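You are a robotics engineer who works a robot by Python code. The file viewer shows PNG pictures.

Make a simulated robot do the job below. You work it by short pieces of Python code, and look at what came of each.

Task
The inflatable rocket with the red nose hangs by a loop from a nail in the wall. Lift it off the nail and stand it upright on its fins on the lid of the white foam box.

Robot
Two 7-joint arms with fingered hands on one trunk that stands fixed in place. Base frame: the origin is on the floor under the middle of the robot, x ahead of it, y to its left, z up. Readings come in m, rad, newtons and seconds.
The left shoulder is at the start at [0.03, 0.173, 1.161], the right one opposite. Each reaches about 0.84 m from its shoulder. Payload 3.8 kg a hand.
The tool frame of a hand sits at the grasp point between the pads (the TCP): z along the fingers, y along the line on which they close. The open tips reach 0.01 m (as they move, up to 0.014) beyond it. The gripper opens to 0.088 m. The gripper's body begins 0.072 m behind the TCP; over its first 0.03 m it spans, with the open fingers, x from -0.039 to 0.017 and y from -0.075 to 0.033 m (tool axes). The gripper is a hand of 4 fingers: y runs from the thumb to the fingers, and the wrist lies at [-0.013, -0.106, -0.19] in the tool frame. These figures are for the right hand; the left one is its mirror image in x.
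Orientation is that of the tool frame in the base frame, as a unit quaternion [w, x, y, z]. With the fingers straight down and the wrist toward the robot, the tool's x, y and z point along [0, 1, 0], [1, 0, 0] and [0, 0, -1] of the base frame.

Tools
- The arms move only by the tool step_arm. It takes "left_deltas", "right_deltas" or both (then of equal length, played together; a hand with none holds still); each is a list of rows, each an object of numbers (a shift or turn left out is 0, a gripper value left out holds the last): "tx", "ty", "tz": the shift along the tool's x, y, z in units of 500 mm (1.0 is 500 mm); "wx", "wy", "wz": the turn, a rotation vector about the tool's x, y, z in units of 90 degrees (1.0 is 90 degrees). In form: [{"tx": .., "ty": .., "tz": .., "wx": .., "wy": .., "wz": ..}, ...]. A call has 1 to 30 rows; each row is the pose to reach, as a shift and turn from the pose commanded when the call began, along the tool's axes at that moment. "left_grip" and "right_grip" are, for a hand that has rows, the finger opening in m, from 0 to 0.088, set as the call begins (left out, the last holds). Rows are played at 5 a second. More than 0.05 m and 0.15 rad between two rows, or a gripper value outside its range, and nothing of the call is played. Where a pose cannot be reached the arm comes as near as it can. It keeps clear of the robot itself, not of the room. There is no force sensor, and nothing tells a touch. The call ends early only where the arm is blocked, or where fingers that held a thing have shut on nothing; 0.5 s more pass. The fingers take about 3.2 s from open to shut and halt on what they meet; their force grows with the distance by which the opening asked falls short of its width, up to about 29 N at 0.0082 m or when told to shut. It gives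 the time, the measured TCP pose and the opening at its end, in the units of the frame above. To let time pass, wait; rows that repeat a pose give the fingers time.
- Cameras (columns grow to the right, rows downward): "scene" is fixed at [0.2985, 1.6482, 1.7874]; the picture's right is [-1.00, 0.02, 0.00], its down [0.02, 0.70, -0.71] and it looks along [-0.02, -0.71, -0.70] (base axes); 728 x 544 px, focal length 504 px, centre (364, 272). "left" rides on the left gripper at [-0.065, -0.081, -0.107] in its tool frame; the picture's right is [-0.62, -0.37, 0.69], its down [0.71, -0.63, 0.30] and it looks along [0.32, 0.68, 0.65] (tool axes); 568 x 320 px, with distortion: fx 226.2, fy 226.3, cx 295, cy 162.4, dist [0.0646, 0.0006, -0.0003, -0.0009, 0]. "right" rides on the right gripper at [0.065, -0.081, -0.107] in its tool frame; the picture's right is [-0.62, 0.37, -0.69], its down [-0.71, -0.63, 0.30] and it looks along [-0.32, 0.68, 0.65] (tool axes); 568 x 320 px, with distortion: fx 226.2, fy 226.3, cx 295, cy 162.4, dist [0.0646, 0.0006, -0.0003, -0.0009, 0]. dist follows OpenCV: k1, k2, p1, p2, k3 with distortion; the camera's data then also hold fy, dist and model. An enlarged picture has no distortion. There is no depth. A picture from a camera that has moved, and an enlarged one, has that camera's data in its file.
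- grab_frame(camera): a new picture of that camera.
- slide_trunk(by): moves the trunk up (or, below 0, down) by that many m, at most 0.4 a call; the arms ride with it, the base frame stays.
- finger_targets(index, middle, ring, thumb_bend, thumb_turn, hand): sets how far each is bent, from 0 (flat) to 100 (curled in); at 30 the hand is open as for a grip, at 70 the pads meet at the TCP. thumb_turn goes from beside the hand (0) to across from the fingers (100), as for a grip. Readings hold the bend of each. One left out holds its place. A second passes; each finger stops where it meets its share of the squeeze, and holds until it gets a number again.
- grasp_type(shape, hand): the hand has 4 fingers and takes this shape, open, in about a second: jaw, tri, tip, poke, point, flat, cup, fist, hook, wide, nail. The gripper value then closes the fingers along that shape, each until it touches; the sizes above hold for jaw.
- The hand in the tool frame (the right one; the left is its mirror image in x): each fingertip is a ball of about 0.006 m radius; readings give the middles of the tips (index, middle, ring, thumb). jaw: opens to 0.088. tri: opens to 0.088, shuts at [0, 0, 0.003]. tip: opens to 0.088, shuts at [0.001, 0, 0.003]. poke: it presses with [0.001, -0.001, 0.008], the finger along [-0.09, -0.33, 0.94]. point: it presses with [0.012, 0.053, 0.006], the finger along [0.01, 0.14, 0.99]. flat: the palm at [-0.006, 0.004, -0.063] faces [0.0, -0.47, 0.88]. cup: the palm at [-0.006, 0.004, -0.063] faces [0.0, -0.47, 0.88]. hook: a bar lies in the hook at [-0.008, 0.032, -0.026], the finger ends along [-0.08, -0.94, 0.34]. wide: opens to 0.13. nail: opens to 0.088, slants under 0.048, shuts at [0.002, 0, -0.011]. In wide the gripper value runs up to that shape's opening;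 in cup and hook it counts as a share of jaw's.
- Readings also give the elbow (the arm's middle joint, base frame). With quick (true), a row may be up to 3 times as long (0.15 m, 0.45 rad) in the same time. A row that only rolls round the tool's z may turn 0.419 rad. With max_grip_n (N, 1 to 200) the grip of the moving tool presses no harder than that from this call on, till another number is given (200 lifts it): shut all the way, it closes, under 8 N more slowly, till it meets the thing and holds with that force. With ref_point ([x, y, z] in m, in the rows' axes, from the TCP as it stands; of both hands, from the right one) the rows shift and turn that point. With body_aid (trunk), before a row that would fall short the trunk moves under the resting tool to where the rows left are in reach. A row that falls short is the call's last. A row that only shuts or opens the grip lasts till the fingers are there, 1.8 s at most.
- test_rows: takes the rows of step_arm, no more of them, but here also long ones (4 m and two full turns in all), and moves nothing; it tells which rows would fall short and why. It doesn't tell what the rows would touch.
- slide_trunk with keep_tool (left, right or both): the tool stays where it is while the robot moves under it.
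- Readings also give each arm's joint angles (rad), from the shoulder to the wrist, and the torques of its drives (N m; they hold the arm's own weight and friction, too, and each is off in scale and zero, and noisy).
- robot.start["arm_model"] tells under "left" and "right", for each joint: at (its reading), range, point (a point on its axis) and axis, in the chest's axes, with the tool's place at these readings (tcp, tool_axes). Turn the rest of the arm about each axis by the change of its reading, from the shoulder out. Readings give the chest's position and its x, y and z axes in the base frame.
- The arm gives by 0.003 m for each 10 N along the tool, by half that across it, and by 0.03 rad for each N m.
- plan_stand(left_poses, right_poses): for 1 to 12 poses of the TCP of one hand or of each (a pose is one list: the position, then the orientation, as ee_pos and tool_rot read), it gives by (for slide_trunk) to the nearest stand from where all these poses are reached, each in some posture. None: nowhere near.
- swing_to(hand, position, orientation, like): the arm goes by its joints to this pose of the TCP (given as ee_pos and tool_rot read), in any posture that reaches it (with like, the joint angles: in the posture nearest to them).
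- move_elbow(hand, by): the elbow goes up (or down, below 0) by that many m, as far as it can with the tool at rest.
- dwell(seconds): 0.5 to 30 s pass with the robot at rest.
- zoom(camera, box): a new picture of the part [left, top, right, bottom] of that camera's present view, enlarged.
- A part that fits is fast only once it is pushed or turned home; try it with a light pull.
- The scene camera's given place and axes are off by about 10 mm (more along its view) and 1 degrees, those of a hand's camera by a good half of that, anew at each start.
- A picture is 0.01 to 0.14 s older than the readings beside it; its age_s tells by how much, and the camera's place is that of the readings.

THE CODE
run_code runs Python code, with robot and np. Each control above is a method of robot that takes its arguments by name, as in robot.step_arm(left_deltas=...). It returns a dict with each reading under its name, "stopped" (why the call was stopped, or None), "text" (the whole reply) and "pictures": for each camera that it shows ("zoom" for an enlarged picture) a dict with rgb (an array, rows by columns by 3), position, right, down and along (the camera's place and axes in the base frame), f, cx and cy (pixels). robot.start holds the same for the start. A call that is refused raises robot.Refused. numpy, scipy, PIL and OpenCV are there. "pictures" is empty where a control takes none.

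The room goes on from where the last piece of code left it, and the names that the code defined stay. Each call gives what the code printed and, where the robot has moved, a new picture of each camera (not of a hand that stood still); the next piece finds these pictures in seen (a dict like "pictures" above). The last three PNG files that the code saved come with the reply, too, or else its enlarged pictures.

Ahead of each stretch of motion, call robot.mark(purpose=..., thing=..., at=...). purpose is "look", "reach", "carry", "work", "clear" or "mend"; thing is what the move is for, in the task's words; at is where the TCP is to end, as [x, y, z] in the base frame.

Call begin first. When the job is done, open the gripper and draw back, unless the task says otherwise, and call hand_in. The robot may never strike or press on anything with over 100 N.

Request:
begin()

```text
The code runs in /workdir/runs/start0.
clock: 0.0
left_ee_pos: [0.3639, 0.4213, 1.0571]
left_tool_rot: [0.0, 0.707, 0.707, 0.001]
left_gripper_width: 0.0875
left_shape: jaw
left_bend: [30.0, 30.0, 30.0, 30.0, 97.0]
left_fingertips: [[-0.0052, 0.0486, 0.0011], [0.0095, 0.0506, 0.0026], [0.0226, 0.0502, -0.0003], [-0.0003, -0.0502, 0.0006]]
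left_joint angles: [0.463, 0.061, -0.304, 2.154, -2.337, -0.33, 1.574]
left_joint torques: [-1.25, -7.65, 1.41, -4.57, 0.14, -0.13, 0.0]
left_elbow: [0.0741, 0.3136, 1.4499]
right_ee_pos: [0.4966, 0.0839, 0.977]
right_tool_rot: [0.0, 0.707, 0.708, 0.0]
right_gripper_width: 0.0877
right_shape: jaw
right_bend: [30.0, 30.0, 30.0, 30.0, 97.0]
right_fingertips: [[0.0051, 0.0494, 0.0013], [-0.008, 0.0503, 0.0034], [-0.0237, 0.0494, 0.0004], [0.0, -0.0498, 0.0009]]
right_joint angles: [-0.586, 0.885, -0.021, 1.824, 1.56, -0.576, -1.232]
right_joint torques: [-4.38, -13.39, 1.23, -4.34, -0.36, -0.05, -0.07]
right_elbow: [0.2563, -0.0928, 1.3759]
trunk travel left (down, up): [-0.167, 0.423]
chest position: [0.0004, 0.0005, 1.1621]
chest axes: [[1.0, 0.0, -0.0002], [0.0, 1.0, -0.0001], [0.0002, 0.0001, 1.0]]
at 0 s; pictures: scene, right, left
```

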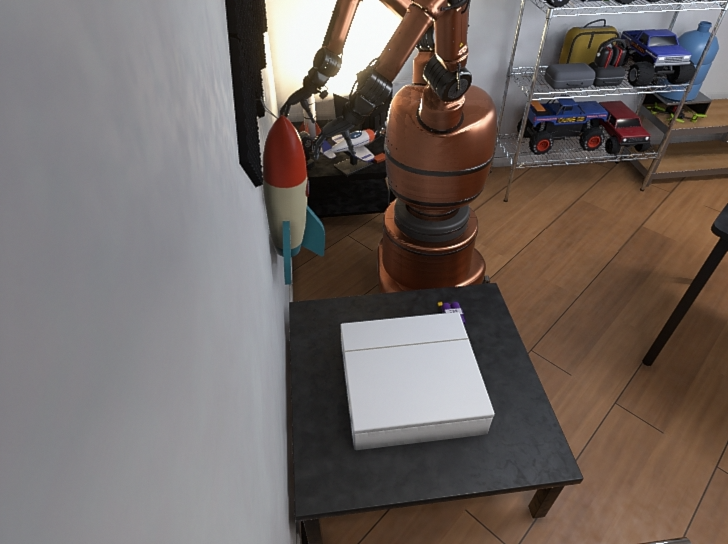

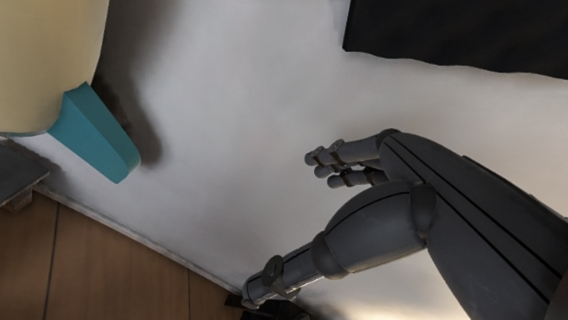

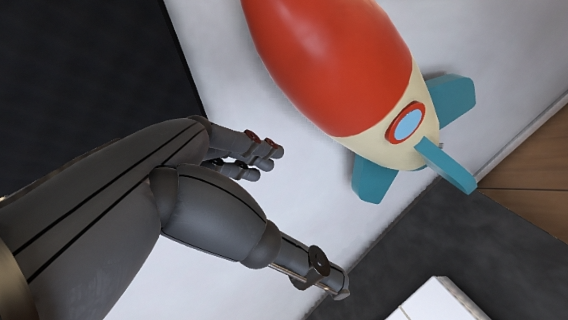

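```python
import numpy as np, json
from PIL import Image
S=robot.start
print(S.keys())
for k,v in S['pictures'].items():
    print(k,{a:b for a,b in v.items() if a!='rgb'})
print(json.dumps(S['arm_model'],default=lambda o:np.array(o).tolist()))
z1=robot.zoom(camera='scene',box=[220,80,380,300])
z2=robot.zoom(camera='scene',box=[240,85,330,155])
z3=robot.zoom(camera='scene',box=[280,270,600,520])
for z in (z1,z2,z3):
    print({a:(b if a!='rgb' else b.shape) for a,b in z['pictures']['zoom'].items()})
```

```text
dict_keys(['stopped', 'text', 'clock', 'left_ee_pos', 'left_tool_rot', 'left_gripper_width', 'left_shape', 'left_bend', 'left_fingertips', 'left_joint angles', 'left_joint torques', 'left_elbow', 'right_ee_pos', 'right_tool_rot', 'right_gripper_width', 'right_shape', 'right_bend', 'right_fingertips', 'right_joint angles', 'right_joint torques', 'right_elbow', 'trunk travel left (down, up)', 'chest position', 'chest axes', 'pictures', 'arm_model'])
scene {'position': array([0.2985, 1.6482, 1.7874]), 'right': array([-0.9998,  0.0218,  0.    ]), 'down': array([ 0.0153,  0.7015, -0.7125]), 'along': array([-0.0156, -0.7123, -0.7017]), 'f': 503.7, 'cx': 364.0, 'cy': 272.0, 'age_s': 0.047}
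right {'position': array([0.4161, 0.1503, 1.0828]), 'right': array([ 0.3683, -0.6208,  0.6921]), 'down': array([-0.6303, -0.714 , -0.305 ]), 'along': array([ 0.6835, -0.3238, -0.6543]), 'f': 226.2, 'cx': 295.0, 'cy': 162.4, 'fy': 226.3, 'dist': array([ 0.0646,  0.0006, -0.0003, -0.0009,  0.    ]), 'model': 'radial', 'age_s': 0.042}
left {'position': array([0.282 , 0.3566, 1.1616]), 'right': array([-0.3685, -0.6198, -0.6929]), 'down': array([-0.6308,  0.7142, -0.3034]), 'along': array([ 0.6829,  0.3253, -0.6541]), 'f': 226.2, 'cx': 295.0, 'cy': 162.4, 'fy': 226.3, 'dist': array([ 0.0646,  0.0006, -0.0003, -0.0009,  0.    ]), 'model': 'radial', 'age_s': 0.053}
{"left": {"at": [0.46181, 0.06196, -0.30404, 2.15321, -2.33734, -0.32987, 1.57376], "range": [[-2.25147, 2.25147], [-1.46608, 2.05949], [-2.56563, 2.56563], [0.03491, 2.56563], [-2.86234, 2.86234], [-2.00713, 2.00713], [-3.00197, 3.00197]], "point": [[0.0298, 0.1191, -0.1483], [0.0297, 0.1733, 0.0003], [0.0351, 0.2089, 0.0901], [0.073, 0.3143, 0.2892], [0.143, 0.3683, 0.2391], [0.2584, 0.4339, 0.0863], [0.3005, 0.4339, 0.0304]], "axis": [[-0.0002, 0.3428, 0.9394], [-0.4456, 0.841, -0.307], [-0.0551, -0.368, -0.9282], [-0.6927, 0.6836, -0.2299], [-0.5702, -0.3239, 0.755], [0.7986, -0.003, 0.6019], [-0.6019, 0.0, 0.7986]], "slides": [false, false, false, false, false, false, false], "tcp": [0.3643, 0.4213, -0.1035], "tool_axes": [[0.0, 1.0, 0.0001], [1.0, 0.0, 0.0001], [0.0001, 0.0001, -1.0]]}, "right": {"at": [-0.58713, 0.88523, -0.02025, 1.82387, 1.56085, -0.57648, -1.23185], "range": [[-2.25147, 2.25147], [-1.46608, 2.05949], [-2.56563, 2.56563], [0.03491, 2.56563], [-2.86234, 2.86234], [-2.00713, 2.00713], [-3.00197, 3.00197]], "point": [[0.0298, -0.1194, -0.1483], [0.0297, -0.1736, 0.0002], [0.092, -0.1557, 0.072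], [0.2565, -0.0932, 0.2177], [0.3177, -0.0327, 0.1636], [0.3906, 0.0713, 0.0061], [0.4327, 0.0713, -0.0498]], "axis": [[0.0002, 0.343, -0.9393], [-0.5541, 0.782, 0.2855], [0.6443, 0.1856, 0.742], [-0.5433, 0.7939, 0.2731], [0.3599, 0.5141, -0.7786], [0.7531, 0.3326, 0.5677], [0.602, 0.0, -0.7985]], "slides": [false, false, false, false, false, false, false], "tcp": [0.4965, 0.0839, -0.1837], "tool_axes": [[-0.0001, 1.0, 0.0], [1.0, 0.0001, 0.0002], [0.0002, 0.0, -1.0]]}}
{'position': array([0.2985, 1.6482, 1.7874]), 'right': array([-0.9998,  0.0218,  0.    ]), 'down': array([ 0.0153,  0.7015, -0.7125]), 'along': array([-0.0156, -0.7123, -0.7017]), 'f': 1245.6, 'cx': 522.3, 'cy': 474.8, 'age_s': 0.047, 'rgb': (544, 728, 3)}
{'position': array([0.2985, 1.6482, 1.7874]), 'right': array([-0.9998,  0.0218,  0.    ]), 'down': array([ 0.0153,  0.7015, -0.7125]), 'along': array([-0.0156, -0.7123, -0.7017]), 'f': 3914.7, 'cx': 977.9, 'cy': 1453.3, 'age_s': 0.047, 'rgb': (544, 728, 3)}
{'position': array([0.2985, 1.6482, 1.7874]), 'right': array([-0.9998,  0.0218,  0.    ]), 'down': array([ 0.0153,  0.7015, -0.7125]), 'along': array([-0.0156, -0.7123, -0.7017]), 'f': 1096.1, 'cx': 198.6, 'cy': 4.4, 'age_s': 0.047, 'rgb': (544, 728, 3)}
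at 0 s; pictures: 002_zoom.png, 003_zoom.png, 004_zoom.png
```

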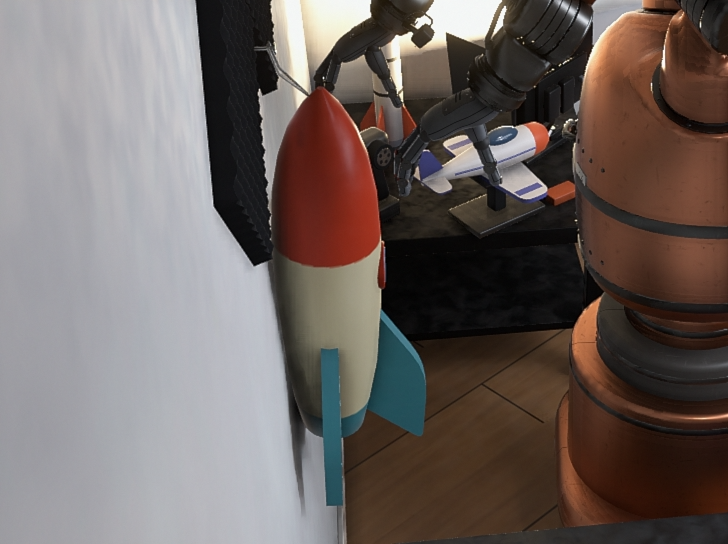

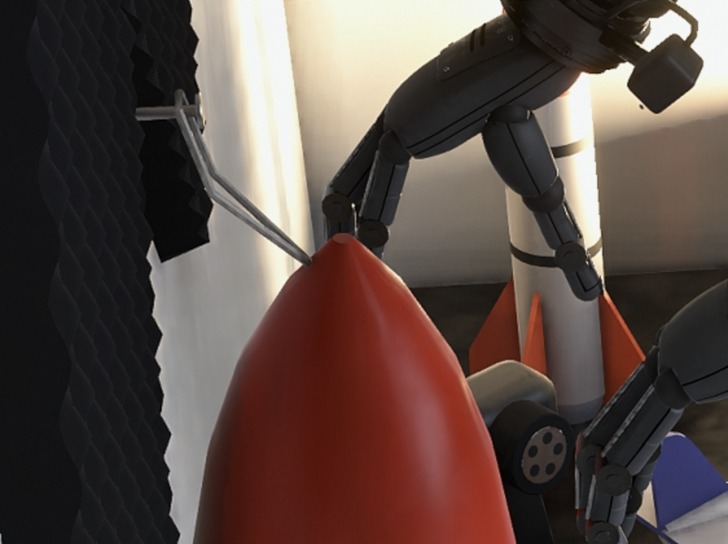

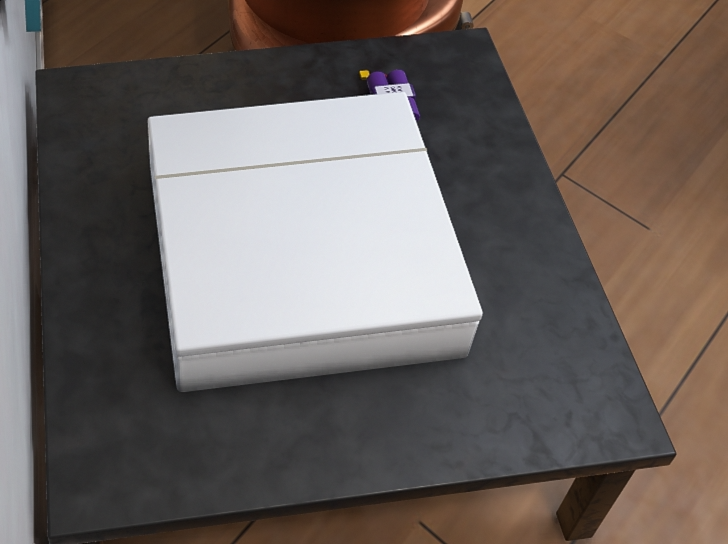

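```python
zl=robot.zoom(camera='left',box=[0,0,568,320])
zr=robot.zoom(camera='right',box=[0,0,568,320])
zl2=robot.zoom(camera='left',box=[300,0,568,320])
for z in (zl,zr,zl2):
    print({a:(b if a!='rgb' else b.shape) for a,b in z['pictures']['zoom'].items()})
```

```text
{'position': array([0.282 , 0.3566, 1.1616]), 'right': array([-0.3685, -0.6198, -0.6929]), 'down': array([-0.6308,  0.7142, -0.3034]), 'along': array([ 0.6829,  0.3253, -0.6541]), 'f': 232.6, 'cx': 289.6, 'cy': 161.7, 'age_s': 0.053, 'rgb': (319, 568, 3)}
{'position': array([0.4161, 0.1503, 1.0828]), 'right': array([ 0.3683, -0.6208,  0.6921]), 'down': array([-0.6303, -0.714 , -0.305 ]), 'along': array([ 0.6835, -0.3238, -0.6543]), 'f': 232.6, 'cx': 289.6, 'cy': 161.7, 'age_s': 0.042, 'rgb': (319, 568, 3)}
{'position': array([0.282 , 0.3566, 1.1616]), 'right': array([-0.3685, -0.6198, -0.6929]), 'down': array([-0.6308,  0.7142, -0.3034]), 'along': array([ 0.6829,  0.3253, -0.6541]), 'f': 232.5, 'cx': 278.3, 'cy': 161.6, 'age_s': 0.053, 'rgb': (319, 568, 3)}
at 0 s; pictures: 005_zoom.png, 006_zoom.png, 007_zoom.png
```

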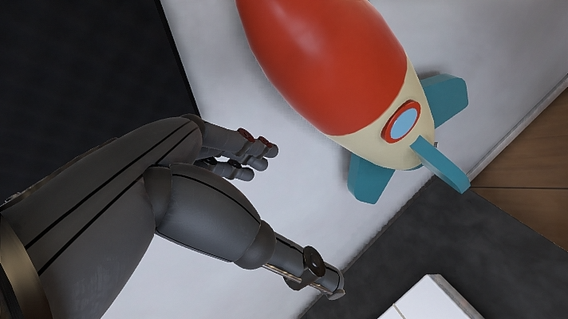

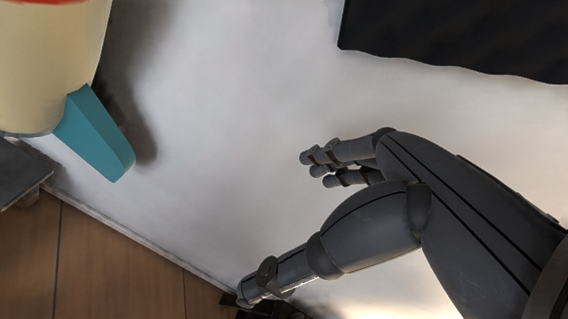

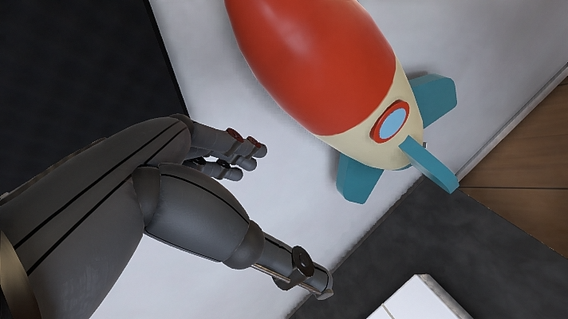

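```python
import cv2
from scipy.spatial.transform import Rotation as Rot
from scipy.optimize import least_squares
def Z(cam,box):
    z=robot.zoom(camera=cam,box=box)['pictures']['zoom']
    print(cam,box,z['f'],z['cx'],z['cy'],z['rgb'].shape)
    return z
def ray(p,u,v):
    if 'dist' in p and p['dist'] is not None:
        K=np.array([[p['f'],0,p['cx']],[0,p.get('fy',p['f']),p['cy']],[0,0,1]])
        x,y=cv2.undistortPoints(np.array([[[u,v]]],float),K,np.array(p['dist'],float))[0,0]
    else:
        x,y=(u-p['cx'])/p['f'],(v-p['cy'])/p['f']
    d=x*np.array(p['right'])+y*np.array(p['down'])+np.array(p['along'])
    return np.array(p['position']),d/np.linalg.norm(d)
def proj(p,P):
    P=np.atleast_2d(P)-p['position']
    c=np.stack([P@p['right'],P@p['down'],P@p['along']],1)
    if 'dist' in p and p['dist'] is not None:
        K=np.array([[p['f'],0,p['cx']],[0,p.get('fy',p['f']),p['cy']],[0,0,1]])
        return cv2.projectPoints(c,np.zeros(3),np.zeros(3),K,np.array(p['dist'],float))[0][:,0]
    return np.stack([c[:,0]/c[:,2]*p['f']+p['cx'],c[:,1]/c[:,2]*p['f']+p['cy']],1)
def tri(*rs):
    A=np.zeros((3,3));b=np.zeros(3)
    for o,d in rs:
        M=np.eye(3)-np.outer(d,d);A+=M;b+=M@o
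    X=np.linalg.solve(A,b)
    return X,[float(np.linalg.norm(np.cross(X-o,d))) for o,d in rs]
def onz(r,z): o,d=r; return o+d*(z-o[2])/d[2]
np.set_printoptions(precision=4,suppress=True)
a1=Z('left',[330,60,500,210])
a2=Z('left',[370,240,530,320])
a3=Z('right',[0,60,200,220])
```

```text
left [330, 60, 500, 210] 486.8 36.0 217.0 (319, 568, 3)
left [370, 240, 530, 320] 868.4 -278.6 -272.5 (319, 568, 3)
right [0, 60, 200, 220] 460.9 574.0 203.4 (319, 568, 3)
at 0 s; pictures: 008_zoom.png, 009_zoom.png, 010_zoom.png
```

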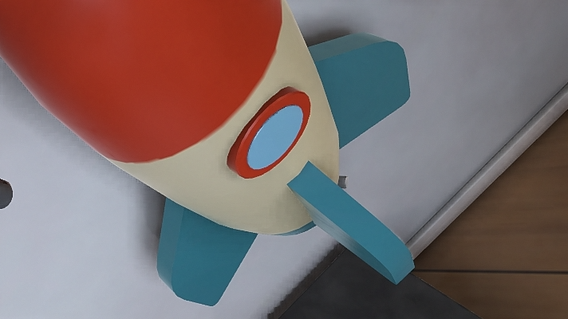

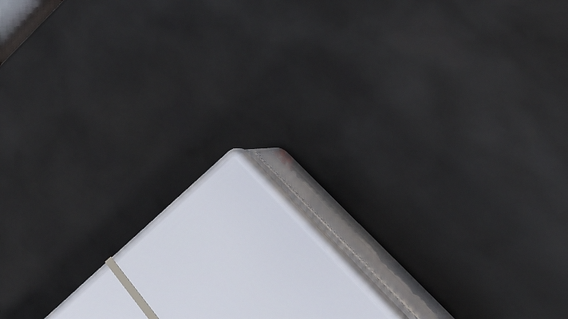

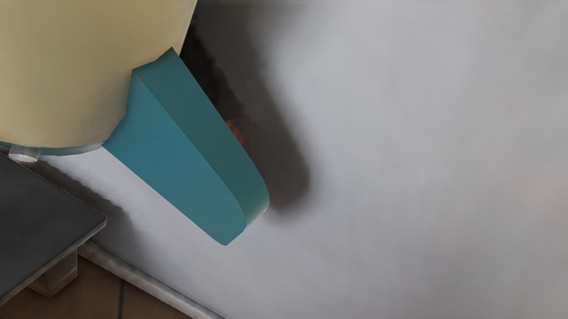

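```python
P0=S['pictures']; sc=P0['scene']; L0=P0['left']; R0=P0['right']
s1=z1['pictures']['zoom']; s2=z2['pictures']['zoom']; s3=z3['pictures']['zoom']
print('box corner',tri(ray(s3,149,117),ray(a2,234,149)))
print('tape end',tri(ray(s3,156,177),ray(a2,108,260)))
print('table corner',tri(ray(s3,36,70),ray(a3,107,218)), tri(ray(s3,36,70),ray(L0,443,175)))
print('front fin top',tri(ray(s1,381,310),ray(a1,298,173)))
print('front fin tip',tri(ray(s1,421,435),ray(a1,397,284)))
print('porthole',tri(ray(s1,384,265),ray(a1,275,137)))
print('right fin tip',tri(ray(a3,226,245),ray(a1,409,98)))
s4=Z('scene',[255,190,345,295])
s5=Z('scene',[245,88,290,125])
s6=Z('scene',[255,110,335,215])
```

```text
box corner (array([0.3641, 0.5377, 0.4479]), [0.011710444151653425, 0.011710444151653242])
tape end (array([0.352 , 0.658 , 0.4522]), [0.011471645664667938, 0.011471645664667946])
table corner (array([0.572 , 0.3101, 0.3105]), [0.008202389247571645, 0.008202389247571504]) (array([0.5708, 0.3364, 0.3455]), [0.013696209054990693, 0.013696209054990612])
front fin top (array([0.463 , 0.3338, 0.8059]), [0.010642577827884017, 0.010642577827884189])
front fin tip (array([0.4244, 0.3412, 0.5869]), [0.010764009387029469, 0.010764009387029455])
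porthole (array([0.4534, 0.331 , 0.8754]), [0.010669815178635456, 0.010669815178635373])
right fin tip (array([0.5649, 0.1862, 0.585 ]), [0.005221365246646935, 0.005221365246646704])
scene [255, 190, 345, 295] 2609.8 695.6 424.8 (544, 728, 3)
scene [245, 88, 290, 125] 7406.1 1782.8 2705.3 (544, 728, 3)
scene [255, 110, 335, 215] 2609.8 721.5 839.3 (544, 728, 3)
at 0 s; pictures: 011_zoom.png, 012_zoom.png, 013_zoom.png
```

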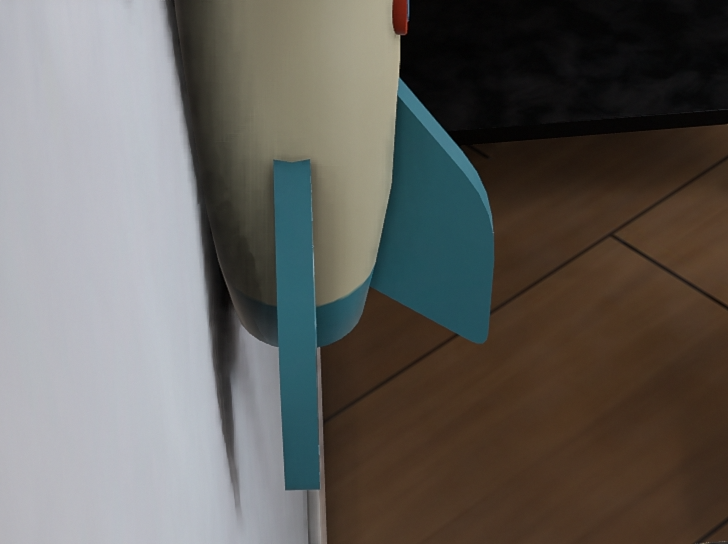

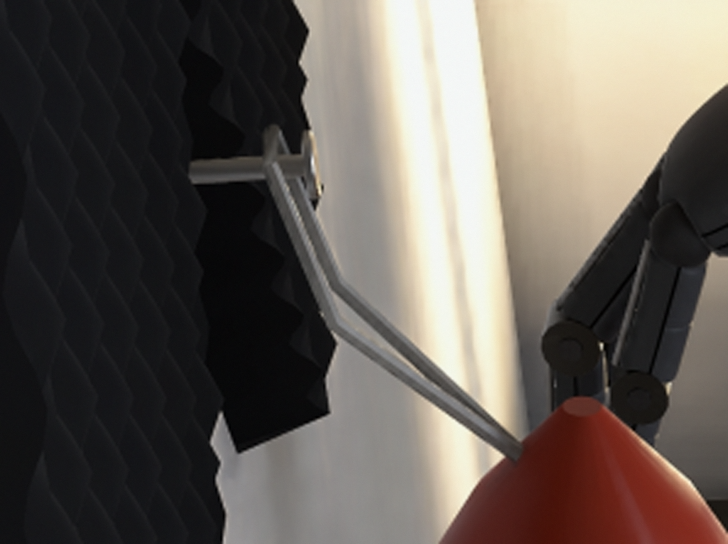

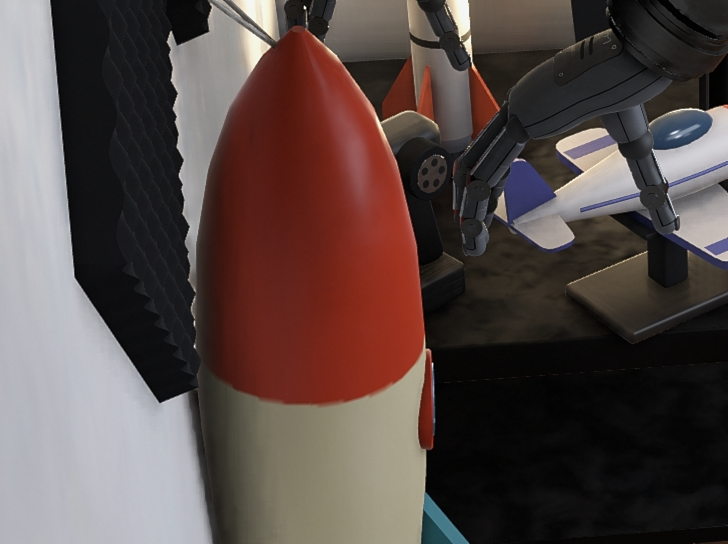

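```python
def quat2R(q): return Rot.from_quat([q[1],q[2],q[3],q[0]]).as_matrix()
def R2quat(R):
    q=Rot.from_matrix(R).as_quat(); return [float(q[3]),float(q[0]),float(q[1]),float(q[2])]
def tips(r,h): return np.array(r[h+'_ee_pos'])+np.array(r[h+'_fingertips'])@quat2R(r[h+'_tool_rot']).T
def save(p,name,pts=None,gamma=1.0,scale=1,lines=None):
    im=(255*(p['rgb']/255.)**gamma).astype(np.uint8).copy()
    if scale!=1: im=cv2.resize(im,None,fx=scale,fy=scale,interpolation=cv2.INTER_CUBIC)
    if pts is not None:
        for u,v in pts: cv2.circle(im,(int(round(u*scale)),int(round(v*scale))),2,(0,255,0),-1)
    if lines is not None:
        for l in lines: cv2.polylines(im,[np.round(np.array(l)*scale*16).astype(np.int32)],False,(0,255,0),1,cv2.LINE_AA,4)
    Image.fromarray(im).save(name)
h1=Z('scene',[295,85,395,175])
h2=Z('scene',[270,55,350,130])
h3=Z('scene',[360,150,520,310])
print(proj(h1,tips(S,'left')),proj(h2,tips(S,'right')))
save(h1,'h1.png',proj(h1,tips(S,'left')),0.6)
save(h2,'h2.png',proj(h2,tips(S,'right')),0.6)
save(h3,'h3.png',proj(h3,np.array([[0,0,z] for z in np.arange(0,1,0.05)])),0.7)
```

```text
scene [295, 85, 395, 175] 3044.7 478.8 1130.3 (544, 728, 3)
scene [270, 55, 350, 130] 3653.7 755.7 1574.0 (544, 728, 3)
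scene [360, 150, 520, 310] 1712.7 105.6 414.8 (544, 728, 3)
[[170.0866 381.7558]
 [164.2575 401.77  ]
 [163.1782 411.5194]
 [386.6989 384.2174]] [[142.2758 458.8754]
 [143.5916 449.3777]
 [148.0262 427.047 ]
 [359.371  450.2852]]
at 0 s; pictures: h1.png, h2.png, h3.png
```

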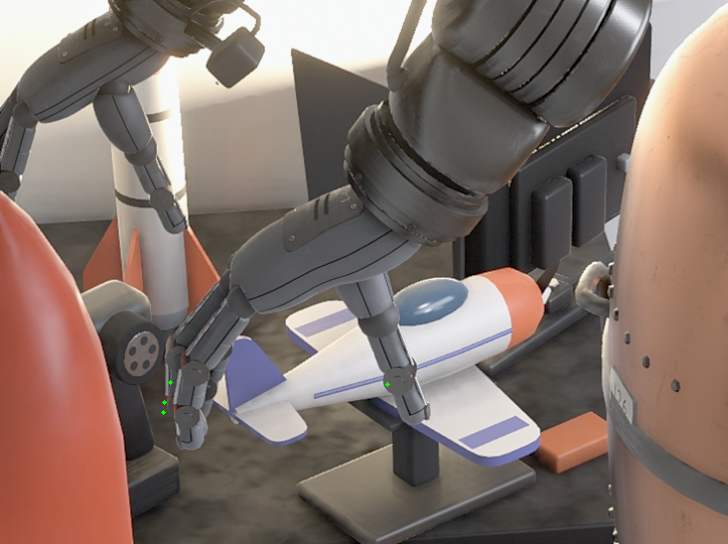

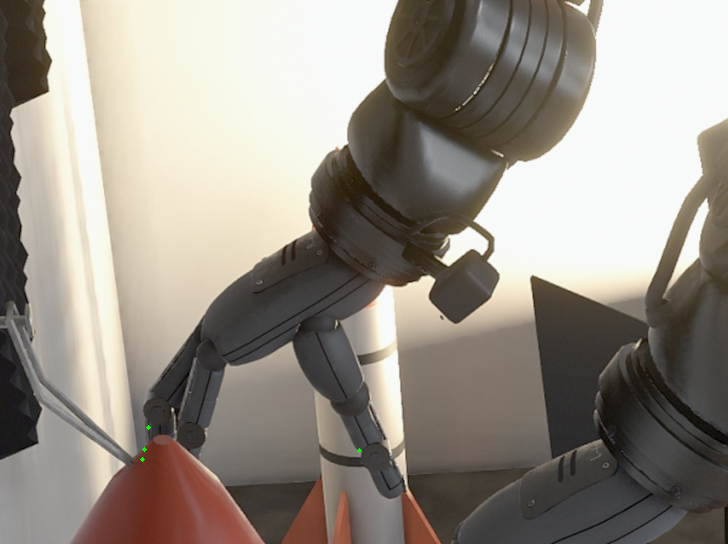

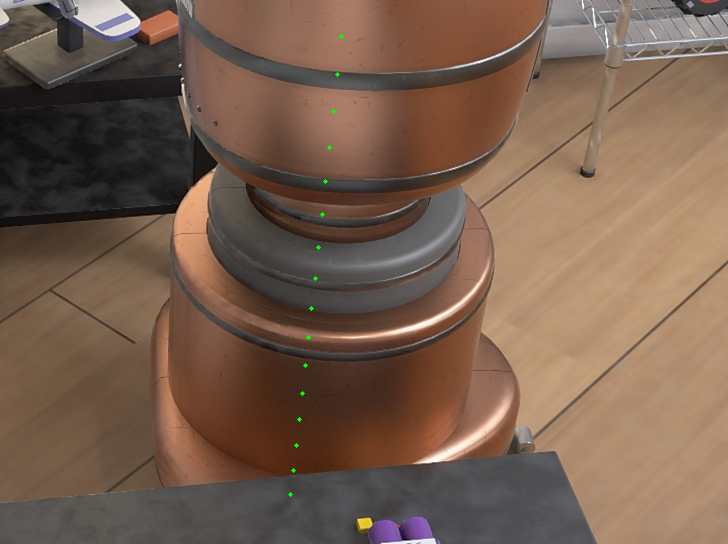

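```python
c1=Z('left',[200,110,380,310])
c2=Z('right',[220,120,400,320])
print(proj(c1,tips(S,'left')),proj(c2,tips(S,'right')))
save(c1,'c1.png',proj(c1,tips(S,'left')),0.6,2)
save(c2,'c2.png',proj(c2,tips(S,'right')),0.6,2)
save(a1,'a1.png',None,0.8,2)
```

```text
left [200, 110, 380, 310] 368.2 291.6 84.9 (319, 568, 3)
right [220, 120, 400, 320] 369.6 260.0 68.9 (319, 568, 3)
[[267.0383  68.7125]
 [250.3806  88.6519]
 [231.1375 105.8127]
 [361.9268 276.3111]] [[284.2574  57.5492]
 [297.462   76.7476]
 [319.6339  98.0335]
 [189.9914 268.4843]]
at 0 s; pictures: c1.png, c2.png, a1.png
```

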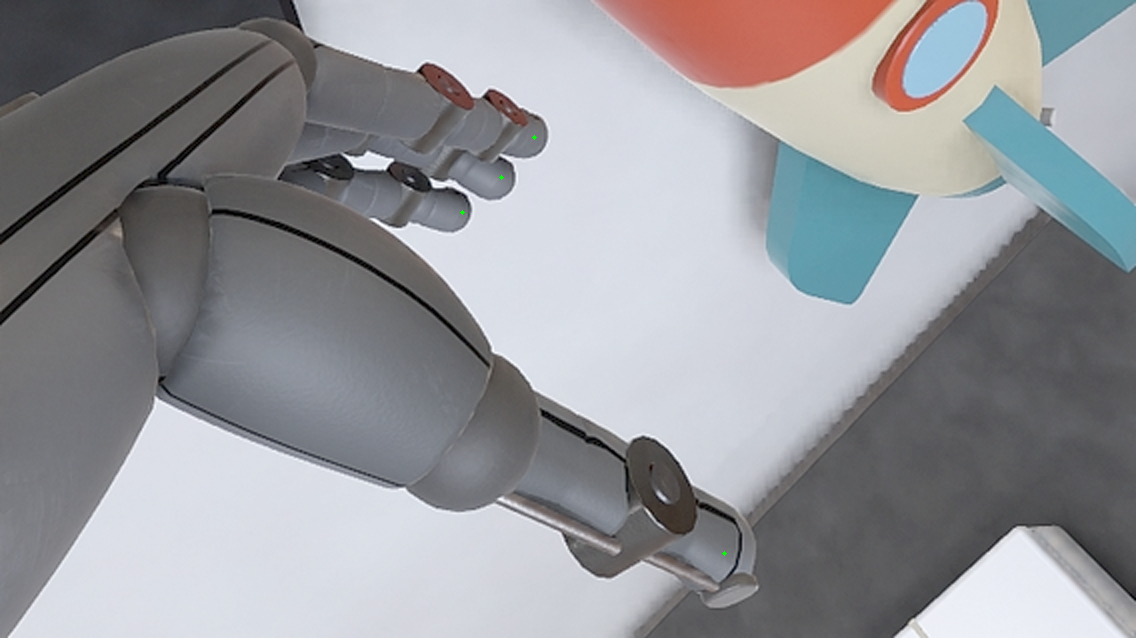

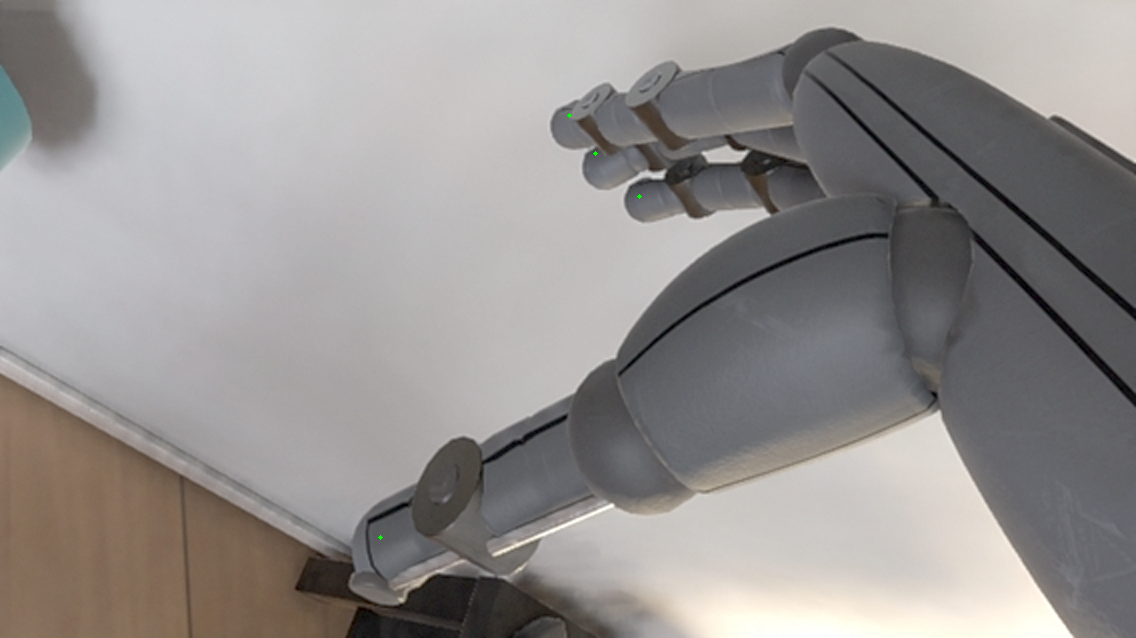

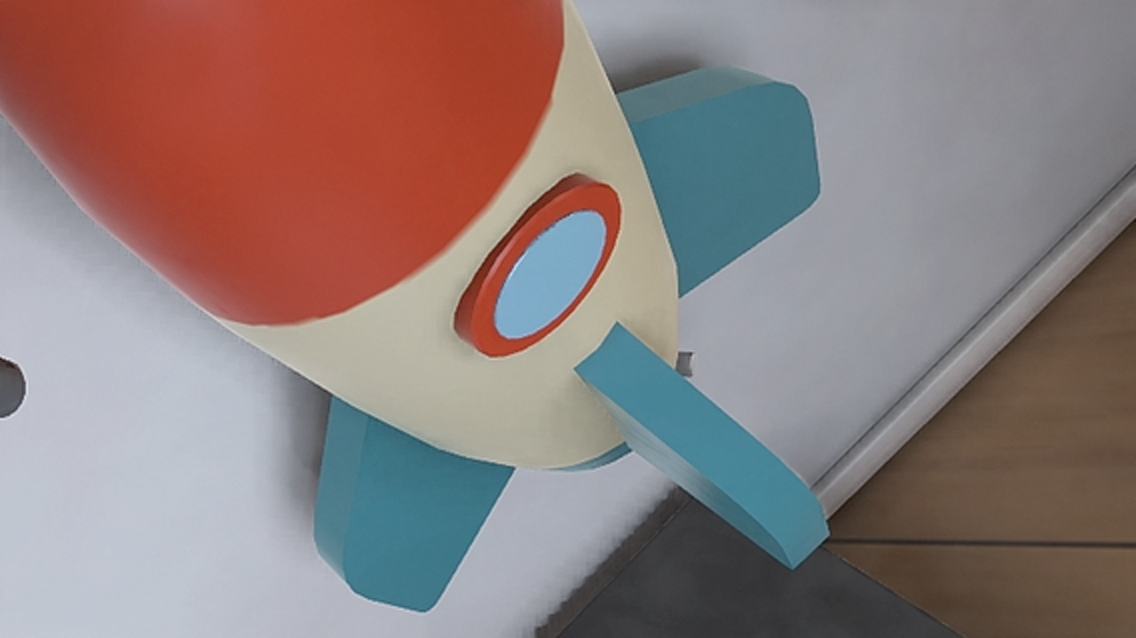

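```python
def corr(p,x):
    # x: rotvec (cam frame), shift (cam frame)
    C=np.stack([p['right'],p['down'],p['along']],1)
    U,_,Vt=np.linalg.svd(C); C=U@Vt
    C2=C@Rot.from_rotvec(x[:3]).as_matrix()
    q=dict(p); q['right'],q['down'],q['along']=C2.T; q['position']=np.array(p['position'])+C@x[3:6]
    return q
tl,tr=tips(S,'left'),tips(S,'right')
known=[('s',h1,(415,410),tl[3],.0012),('s',h1,(191,437),tl[2],.0012),('s',h2,(391,485),tr[3],.0012)]
for uv,P in zip([(526,134),(494,178),(450,210),(722,548)],tl): known.append(('l',c1,np.array(uv)/2,P,.001))
for uv,P in zip([(573,127),(603,169),(645,201),(384,545)],tr): known.append(('r',c2,np.array(uv)/2,P,.001))
ties={'boxc':[('s',s3,(149,117)),('l',a2,(234,149))],
'tape':[('s',s3,(156,177)),('l',a2,(108,260))],
'tablec':[('s',s3,(36,70)),('r',a3,(107,218))],
'ffin_bot':[('s',s4,(487,340)),('l',a1,(396.5,284.5))],
'lfin_bot':[('s',s4,(319,490)),('l',a1,(214,305.5))],
'rfin_bot':[('l',a1,(410,96.5)),('r',a3,(227,245))],
'valve':[('l',a1,(346,181.5)),('r',a3,(25,157))],
'port':[('s',s6,(434,398)),('l',a1,(275.5,137.5))]}
names=list(ties)
def ba(known,ties):
    names=list(ties)
    X0=np.concatenate([np.zeros(18)]+[tri(*[ray(p,*uv) for c,p,uv in ties[n]])[0] for n in names])
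    def res(x):
        cx={'s':x[:6],'l':x[6:12],'r':x[12:18]}; r=[]
        r+=list(x[:3]/.012)+list(x[3:6]/np.array([.008,.008,.015]))
        for c in 'lr': r+=list(cx[c][:3]/.008)+list(cx[c][3:]/.005)
        for c,p,uv,P,s in known:
            o,d=ray(corr(p,cx[c]),*uv); r+=list(np.cross(P-o,d)/s)
        for i,n in enumerate(names):
            P=x[18+3*i:21+3*i]
            for c,p,uv in ties[n]:
                o,d=ray(corr(p,cx[c]),*uv); s=.0012 if c=='s' else .0005+.002*np.linalg.norm(P-o)
                r+=list(np.cross(P-o,d)/s)
        return np.array(r)
    sol=least_squares(res,X0); x=sol.x
    sd=np.sqrt(np.diag(np.linalg.inv(sol.jac.T@sol.jac)))
    print('cost',sol.cost); print(x[:18].reshape(3,6))
    pts={n:x[18+3*i:21+3*i] for i,n in enumerate(names)}
    for i,n in enumerate(names): print(n,pts[n],sd[18+3*i:21+3*i])
    return {'s':x[:6],'l':x[6:12],'r':x[12:18]},pts
CX,PT=ba(known,ties)
cs=lambda p:corr(p,CX['s']); cl=lambda p:corr(p,CX['l']); cr=lambda p:corr(p,CX['r'])
zb=(PT['boxc'][2]+PT['tape'][2])/2
for uv in [(149,117),(407,93),(482,314),(175,349)]: print('box',onz(ray(cs(s3),*uv),zb))
for uv in [(36,70),(486,28),(676,453),(50,538)]: print('table',onz(ray(cs(s3),*uv),PT['tablec'][2]))
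```

```text
cost 6.221764912683931
[[ 0.0091 -0.0062  0.0015 -0.0044  0.0014  0.0014]
 [-0.0029  0.0093  0.0023  0.0002 -0.      0.0004]
 [ 0.0049 -0.0008  0.0017 -0.0011 -0.0016 -0.0008]]
boxc [0.3677 0.5309 0.4607] [0.0031 0.0039 0.0068]
tape [0.3556 0.6497 0.463 ] [0.0033 0.0042 0.0067]
tablec [0.5778 0.3105 0.3349] [0.0038 0.0045 0.0077]
ffin_bot [0.426  0.3384 0.6018] [0.0024 0.0035 0.0053]
lfin_bot [0.526  0.4847 0.6083] [0.0029 0.0031 0.0049]
rfin_bot [0.5603 0.1868 0.5919] [0.0047 0.0029 0.0118]
valve [0.5079 0.2976 0.6582] [0.0033 0.0027 0.0082]
port [0.457  0.327  0.8824] [0.0016 0.002  0.0023]
box [0.3674 0.5319 0.4618]
box [-0.0449  0.4914  0.4618]
box [-0.0845  0.8863  0.4618]
box [0.3277 0.9285 0.4618]
table [0.578  0.3105 0.3349]
table [-0.2497  0.224   0.3349]
table [-0.3379  1.0244  0.3349]
table [0.4893 1.1161 0.3349]
at 0 s; pictures: none, as the robot has not moved
```

```python
n1=Z('scene',[262,112,312,160])
n2=Z('scene',[260,150,315,205])
n3=Z('left',[225,0,440,150])
save(n1,'n1.png',None,0.7,2);save(n2,'n2.png',None,0.7,2);save(n3,'n3.png',None,0.8,2)
```

```text
scene [262, 112, 312, 160] 5708.9 1236.7 1813.3 (544, 728, 3)
scene [260, 150, 315, 205] 4982.3 1120.7 1206.7 (544, 728, 3)
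left [225, 0, 440, 150] 497.7 204.5 345.6 (319, 568, 3)
at 0 s; pictures: n1.png, n2.png, n3.png
```

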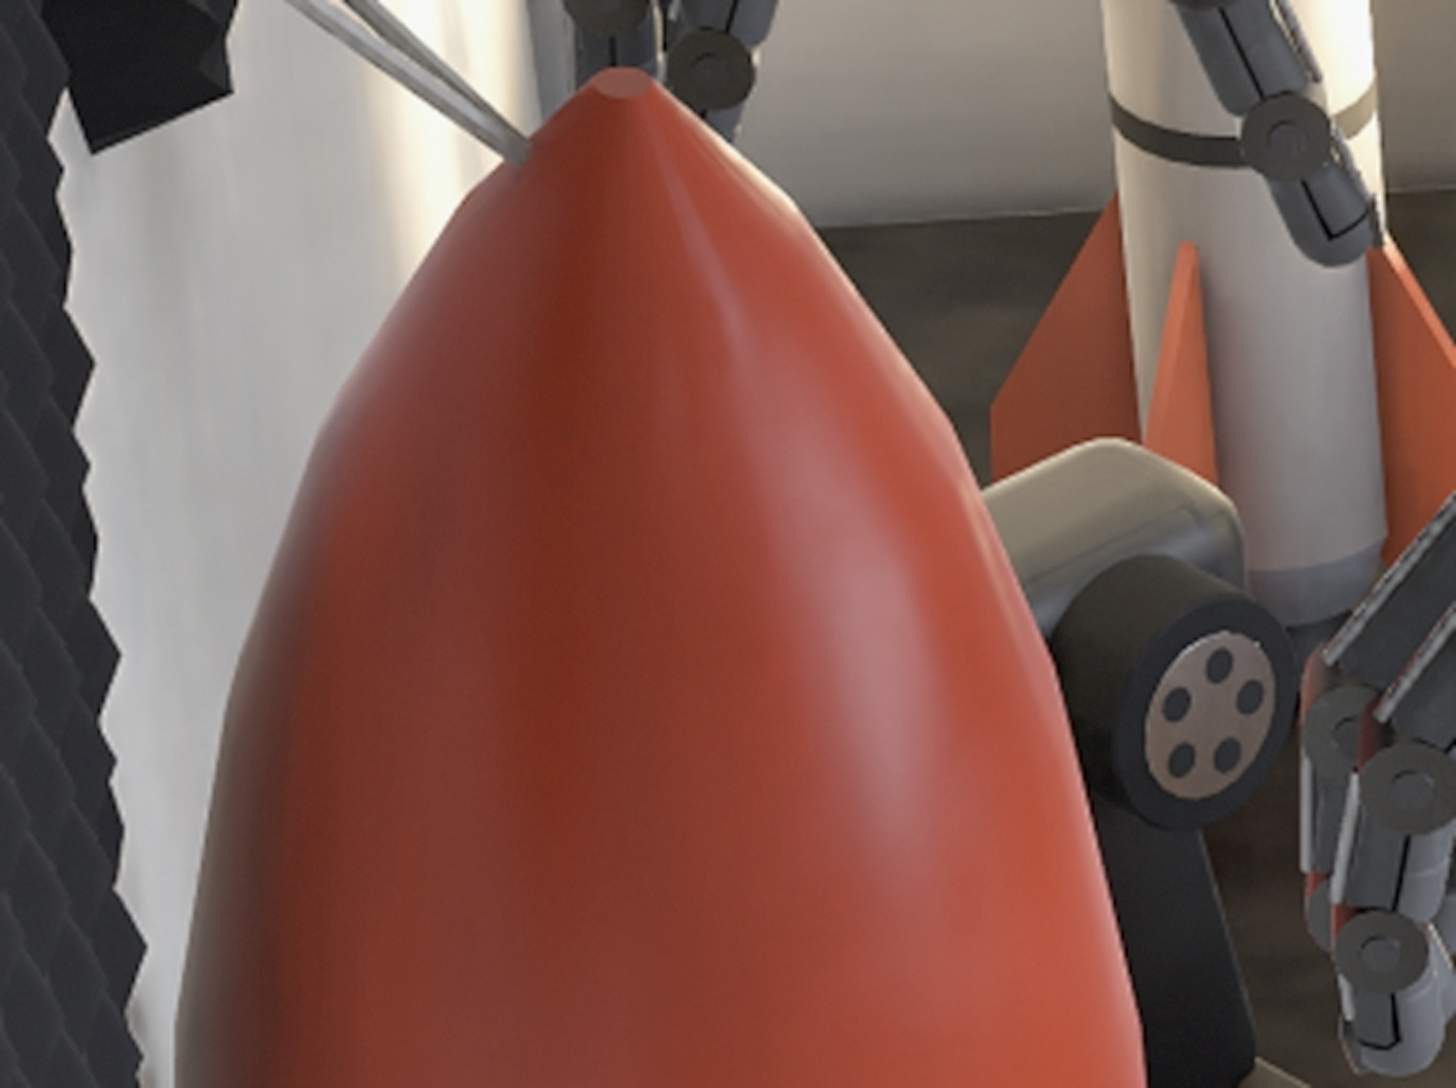

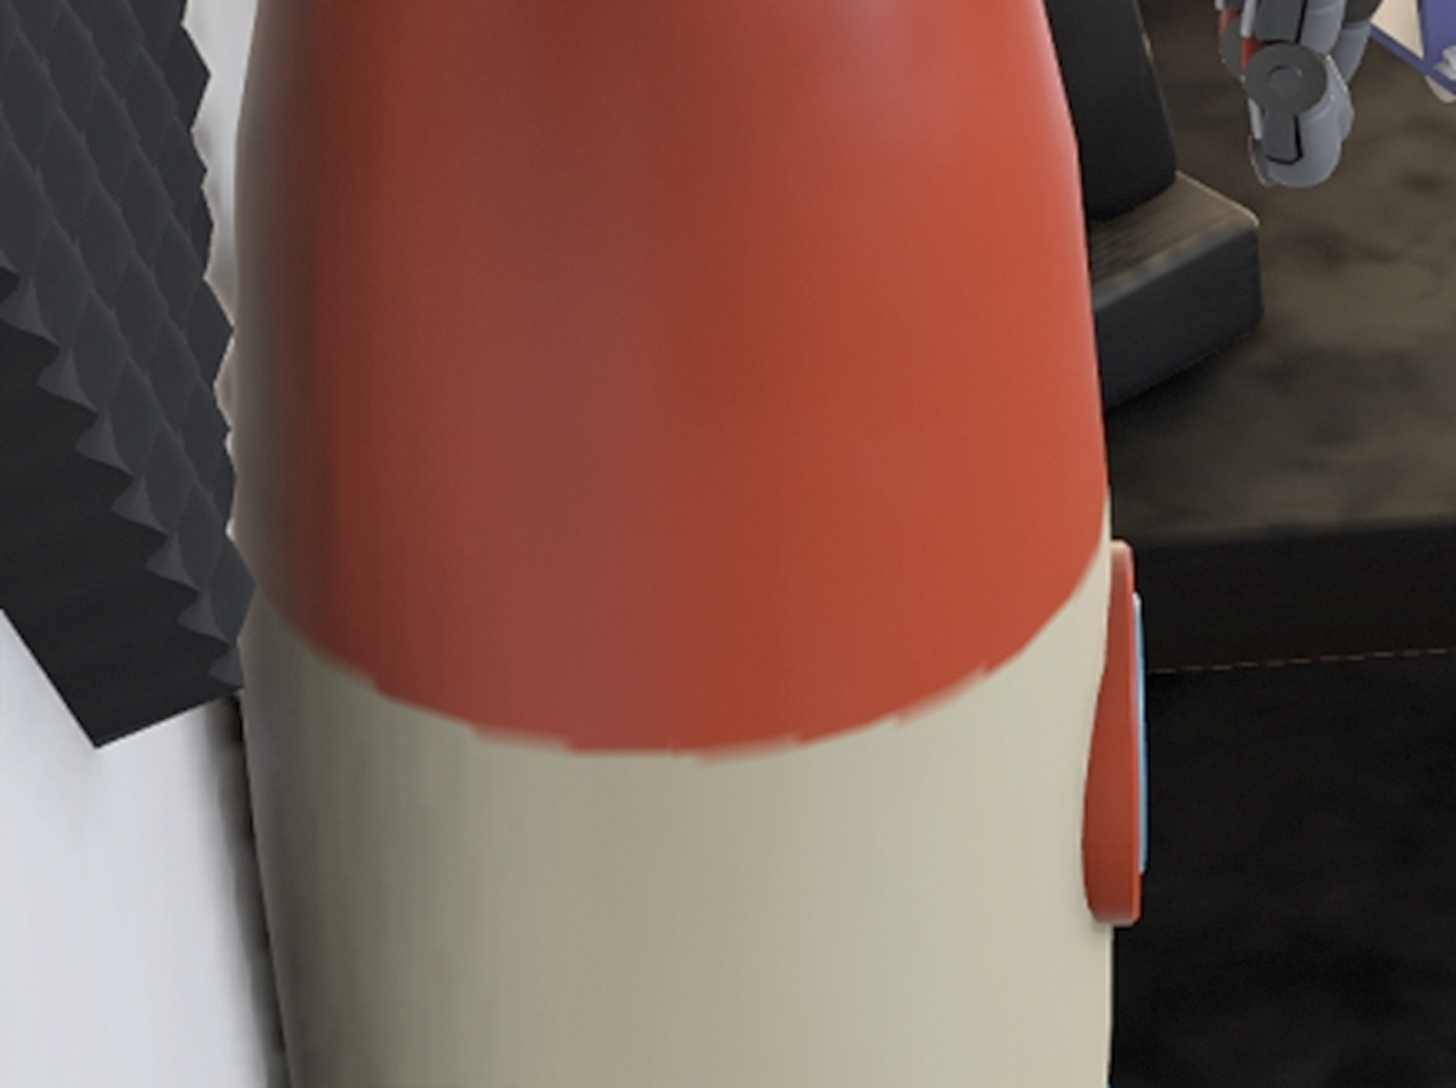

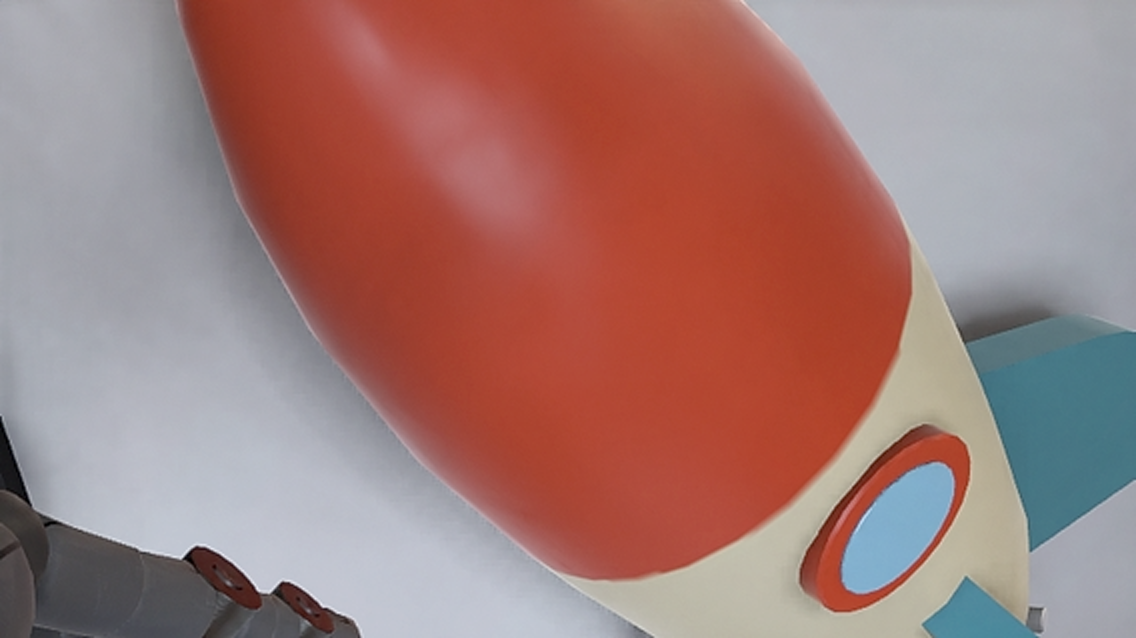

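```python
sil=[(cs(n1),np.array(uv)/2) for uv in [(530,135),(463,202),(390,320),(318,435),(275,555),(228,698),(202,860),(176,1030),(720,135),(790,195),(870,300),(950,418),(1000,535),(1055,668),(1100,850),(1142,1025)]]
sil+=[(cs(n2),np.array(uv)/2) for uv in [(236,260),(1090,300),(1110,490),(1112,950),(1110,1070),(250,770),(270,930),(290,1080)]]
sil+=[(cs(s4),np.array(uv)) for uv in [(185,100),(201,190),(216,250),(232,300),(395,150),(385,225),(374,275),(364,312)]]
sil+=[(cl(n3),np.array(uv)/2) for uv in [(178,10),(238,198),(312,333),(412,455),(553,570),(742,2),(800,60),(890,193),(965,335),(1027,520)]]
sil+=[(cr(a3),np.array(uv)) for uv in [(196,2),(181,52)]]
ring=[(cs(n2),np.array(uv)/2) for uv in [(300,640),(420,712),(660,752),(850,732),(1030,642),(1095,555)]]+[(cl(n3),np.array(uv)/2) for uv in [(610,580),(700,560),(790,505),(860,425),(908,310)]]
knots=np.array([0,0.02,0.055,0.09,0.14,0.2,0.27,0.34,0.41,0.47,0.52])
srays=[ray(p,*uv) for p,uv in sil]; rrays=[ray(p,*uv) for p,uv in ring]; tipray=ray(cs(n1),311,41)
def prof(s,rr): return np.interp(s,knots,np.r_[0.004,rr])
def fres(x):
    T=x[:3]; a=np.array([x[3],x[4],-1.]); a/=np.linalg.norm(a); sr=x[5]; rr=x[6:]
    r=list(np.cross(T-tipray[0],tipray[1])/.0003)
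    for o,d in srays:
        t0=(np.array([.53,.335])-o[:2])@d[:2]/(d[:2]@d[:2]); t=t0+np.linspace(-.15,.15,601)
        P=o+t[:,None]*d-T; s=P@a; rho=np.linalg.norm(P-s[:,None]*a,axis=1)
        r.append((rho-prof(s,rr)).min()/.0006)
    for o,d in rrays:
        t=(sr-(o-T)@a)/(d@a); P=o+t*d-T-sr*a; r.append((np.linalg.norm(P)-prof(sr,rr))/.001)
    r+=list(np.diff(np.diff(np.r_[0.004,rr])/np.diff(knots))/.3)
    return np.array(r)
x0=np.r_[.53,.335,1.13,0,0,.19,.02,.04,.052,.062,.068,.068,.063,.053,.04,.03]
sol=least_squares(fres,x0); print(sol.cost,sol.x[:6]); print(np.c_[knots[1:],sol.x[6:],np.degrees(np.arctan(np.diff(np.r_[.004,sol.x[6:]])/np.diff(knots)))])
TIP=sol.x[:3]; AX=np.array([sol.x[3],sol.x[4],-1.]); AX/=np.linalg.norm(AX); RR=sol.x[6:]
nW=np.array([.994,.11,0]); nW/=np.linalg.norm(nW); tW=np.cross([0,0,1],nW)
def onplane(r,P,n): o,d=r; return o+d*((P-o)@n)/(d@n)
W=lambda P:np.array([(P-TIP)@nW,(P-TIP)@tW,(P-TIP)[2]])
for n in PT: print(n,W(PT[n]))
for n,uv in dict(head=(312,165),headtop=(308,130),headbot=(318,200),shank=(190,172),looptop1=(273,130),looptop2=(270,170),k1=(336,326),k2=(338,285),root=(520,455)).items():
    P=onplane(ray(cs(s5),*uv),TIP,tW); print(n,P,W(P))
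```

```text
168.85572746902977 [ 0.5094  0.3335  1.1251  0.0815 -0.0108  0.194 ]
[[  0.02     0.0208  40.076 ]
 [  0.055    0.0421  31.2769]
 [  0.09     0.0549  20.0892]
 [  0.14     0.0649  11.2894]
 [  0.2      0.0698   4.7397]
 [  0.27     0.0669  -2.424 ]
 [  0.34     0.0668  -0.04  ]
 [  0.41     0.058   -7.1596]
 [  0.47     0.0494  -8.1836]
 [  0.52     0.0381 -12.7203]]
boxc [-0.1192  0.2118 -0.6645]
tape [-0.1181  0.3312 -0.6621]
tablec [ 0.0655 -0.0304 -0.7903]
ffin_bot [-0.0823  0.014  -0.5233]
lfin_bot [ 0.0331  0.1485 -0.5168]
rfin_bot [ 0.0345 -0.1514 -0.5332]
valve [-0.0054 -0.0355 -0.467 ]
port [-0.0528 -0.0007 -0.2427]
head [0.5528 0.3383 1.1754] [ 0.0437 -0.      0.0503]
headtop [0.5526 0.3383 1.1821] [ 0.0435 -0.      0.057 ]
headbot [0.5527 0.3383 1.1686] [ 0.0436 -0.      0.0435]
shank [0.5749 0.3407 1.1755] [ 0.0659 -0.      0.0504]
looptop1 [0.5589 0.339  1.1825] [ 0.0498 -0.      0.0574]
looptop2 [0.5605 0.3392 1.1749] [ 0.0514 -0.      0.0498]
k1 [0.5529 0.3383 1.144 ] [ 0.0437 -0.      0.0188]
k2 [0.5514 0.3381 1.152 ] [ 0.0423 -0.      0.0268]
root [0.5223 0.3349 1.1158] [ 0.013  -0.     -0.0093]
at 0 s; pictures: none, as the robot has not moved
```

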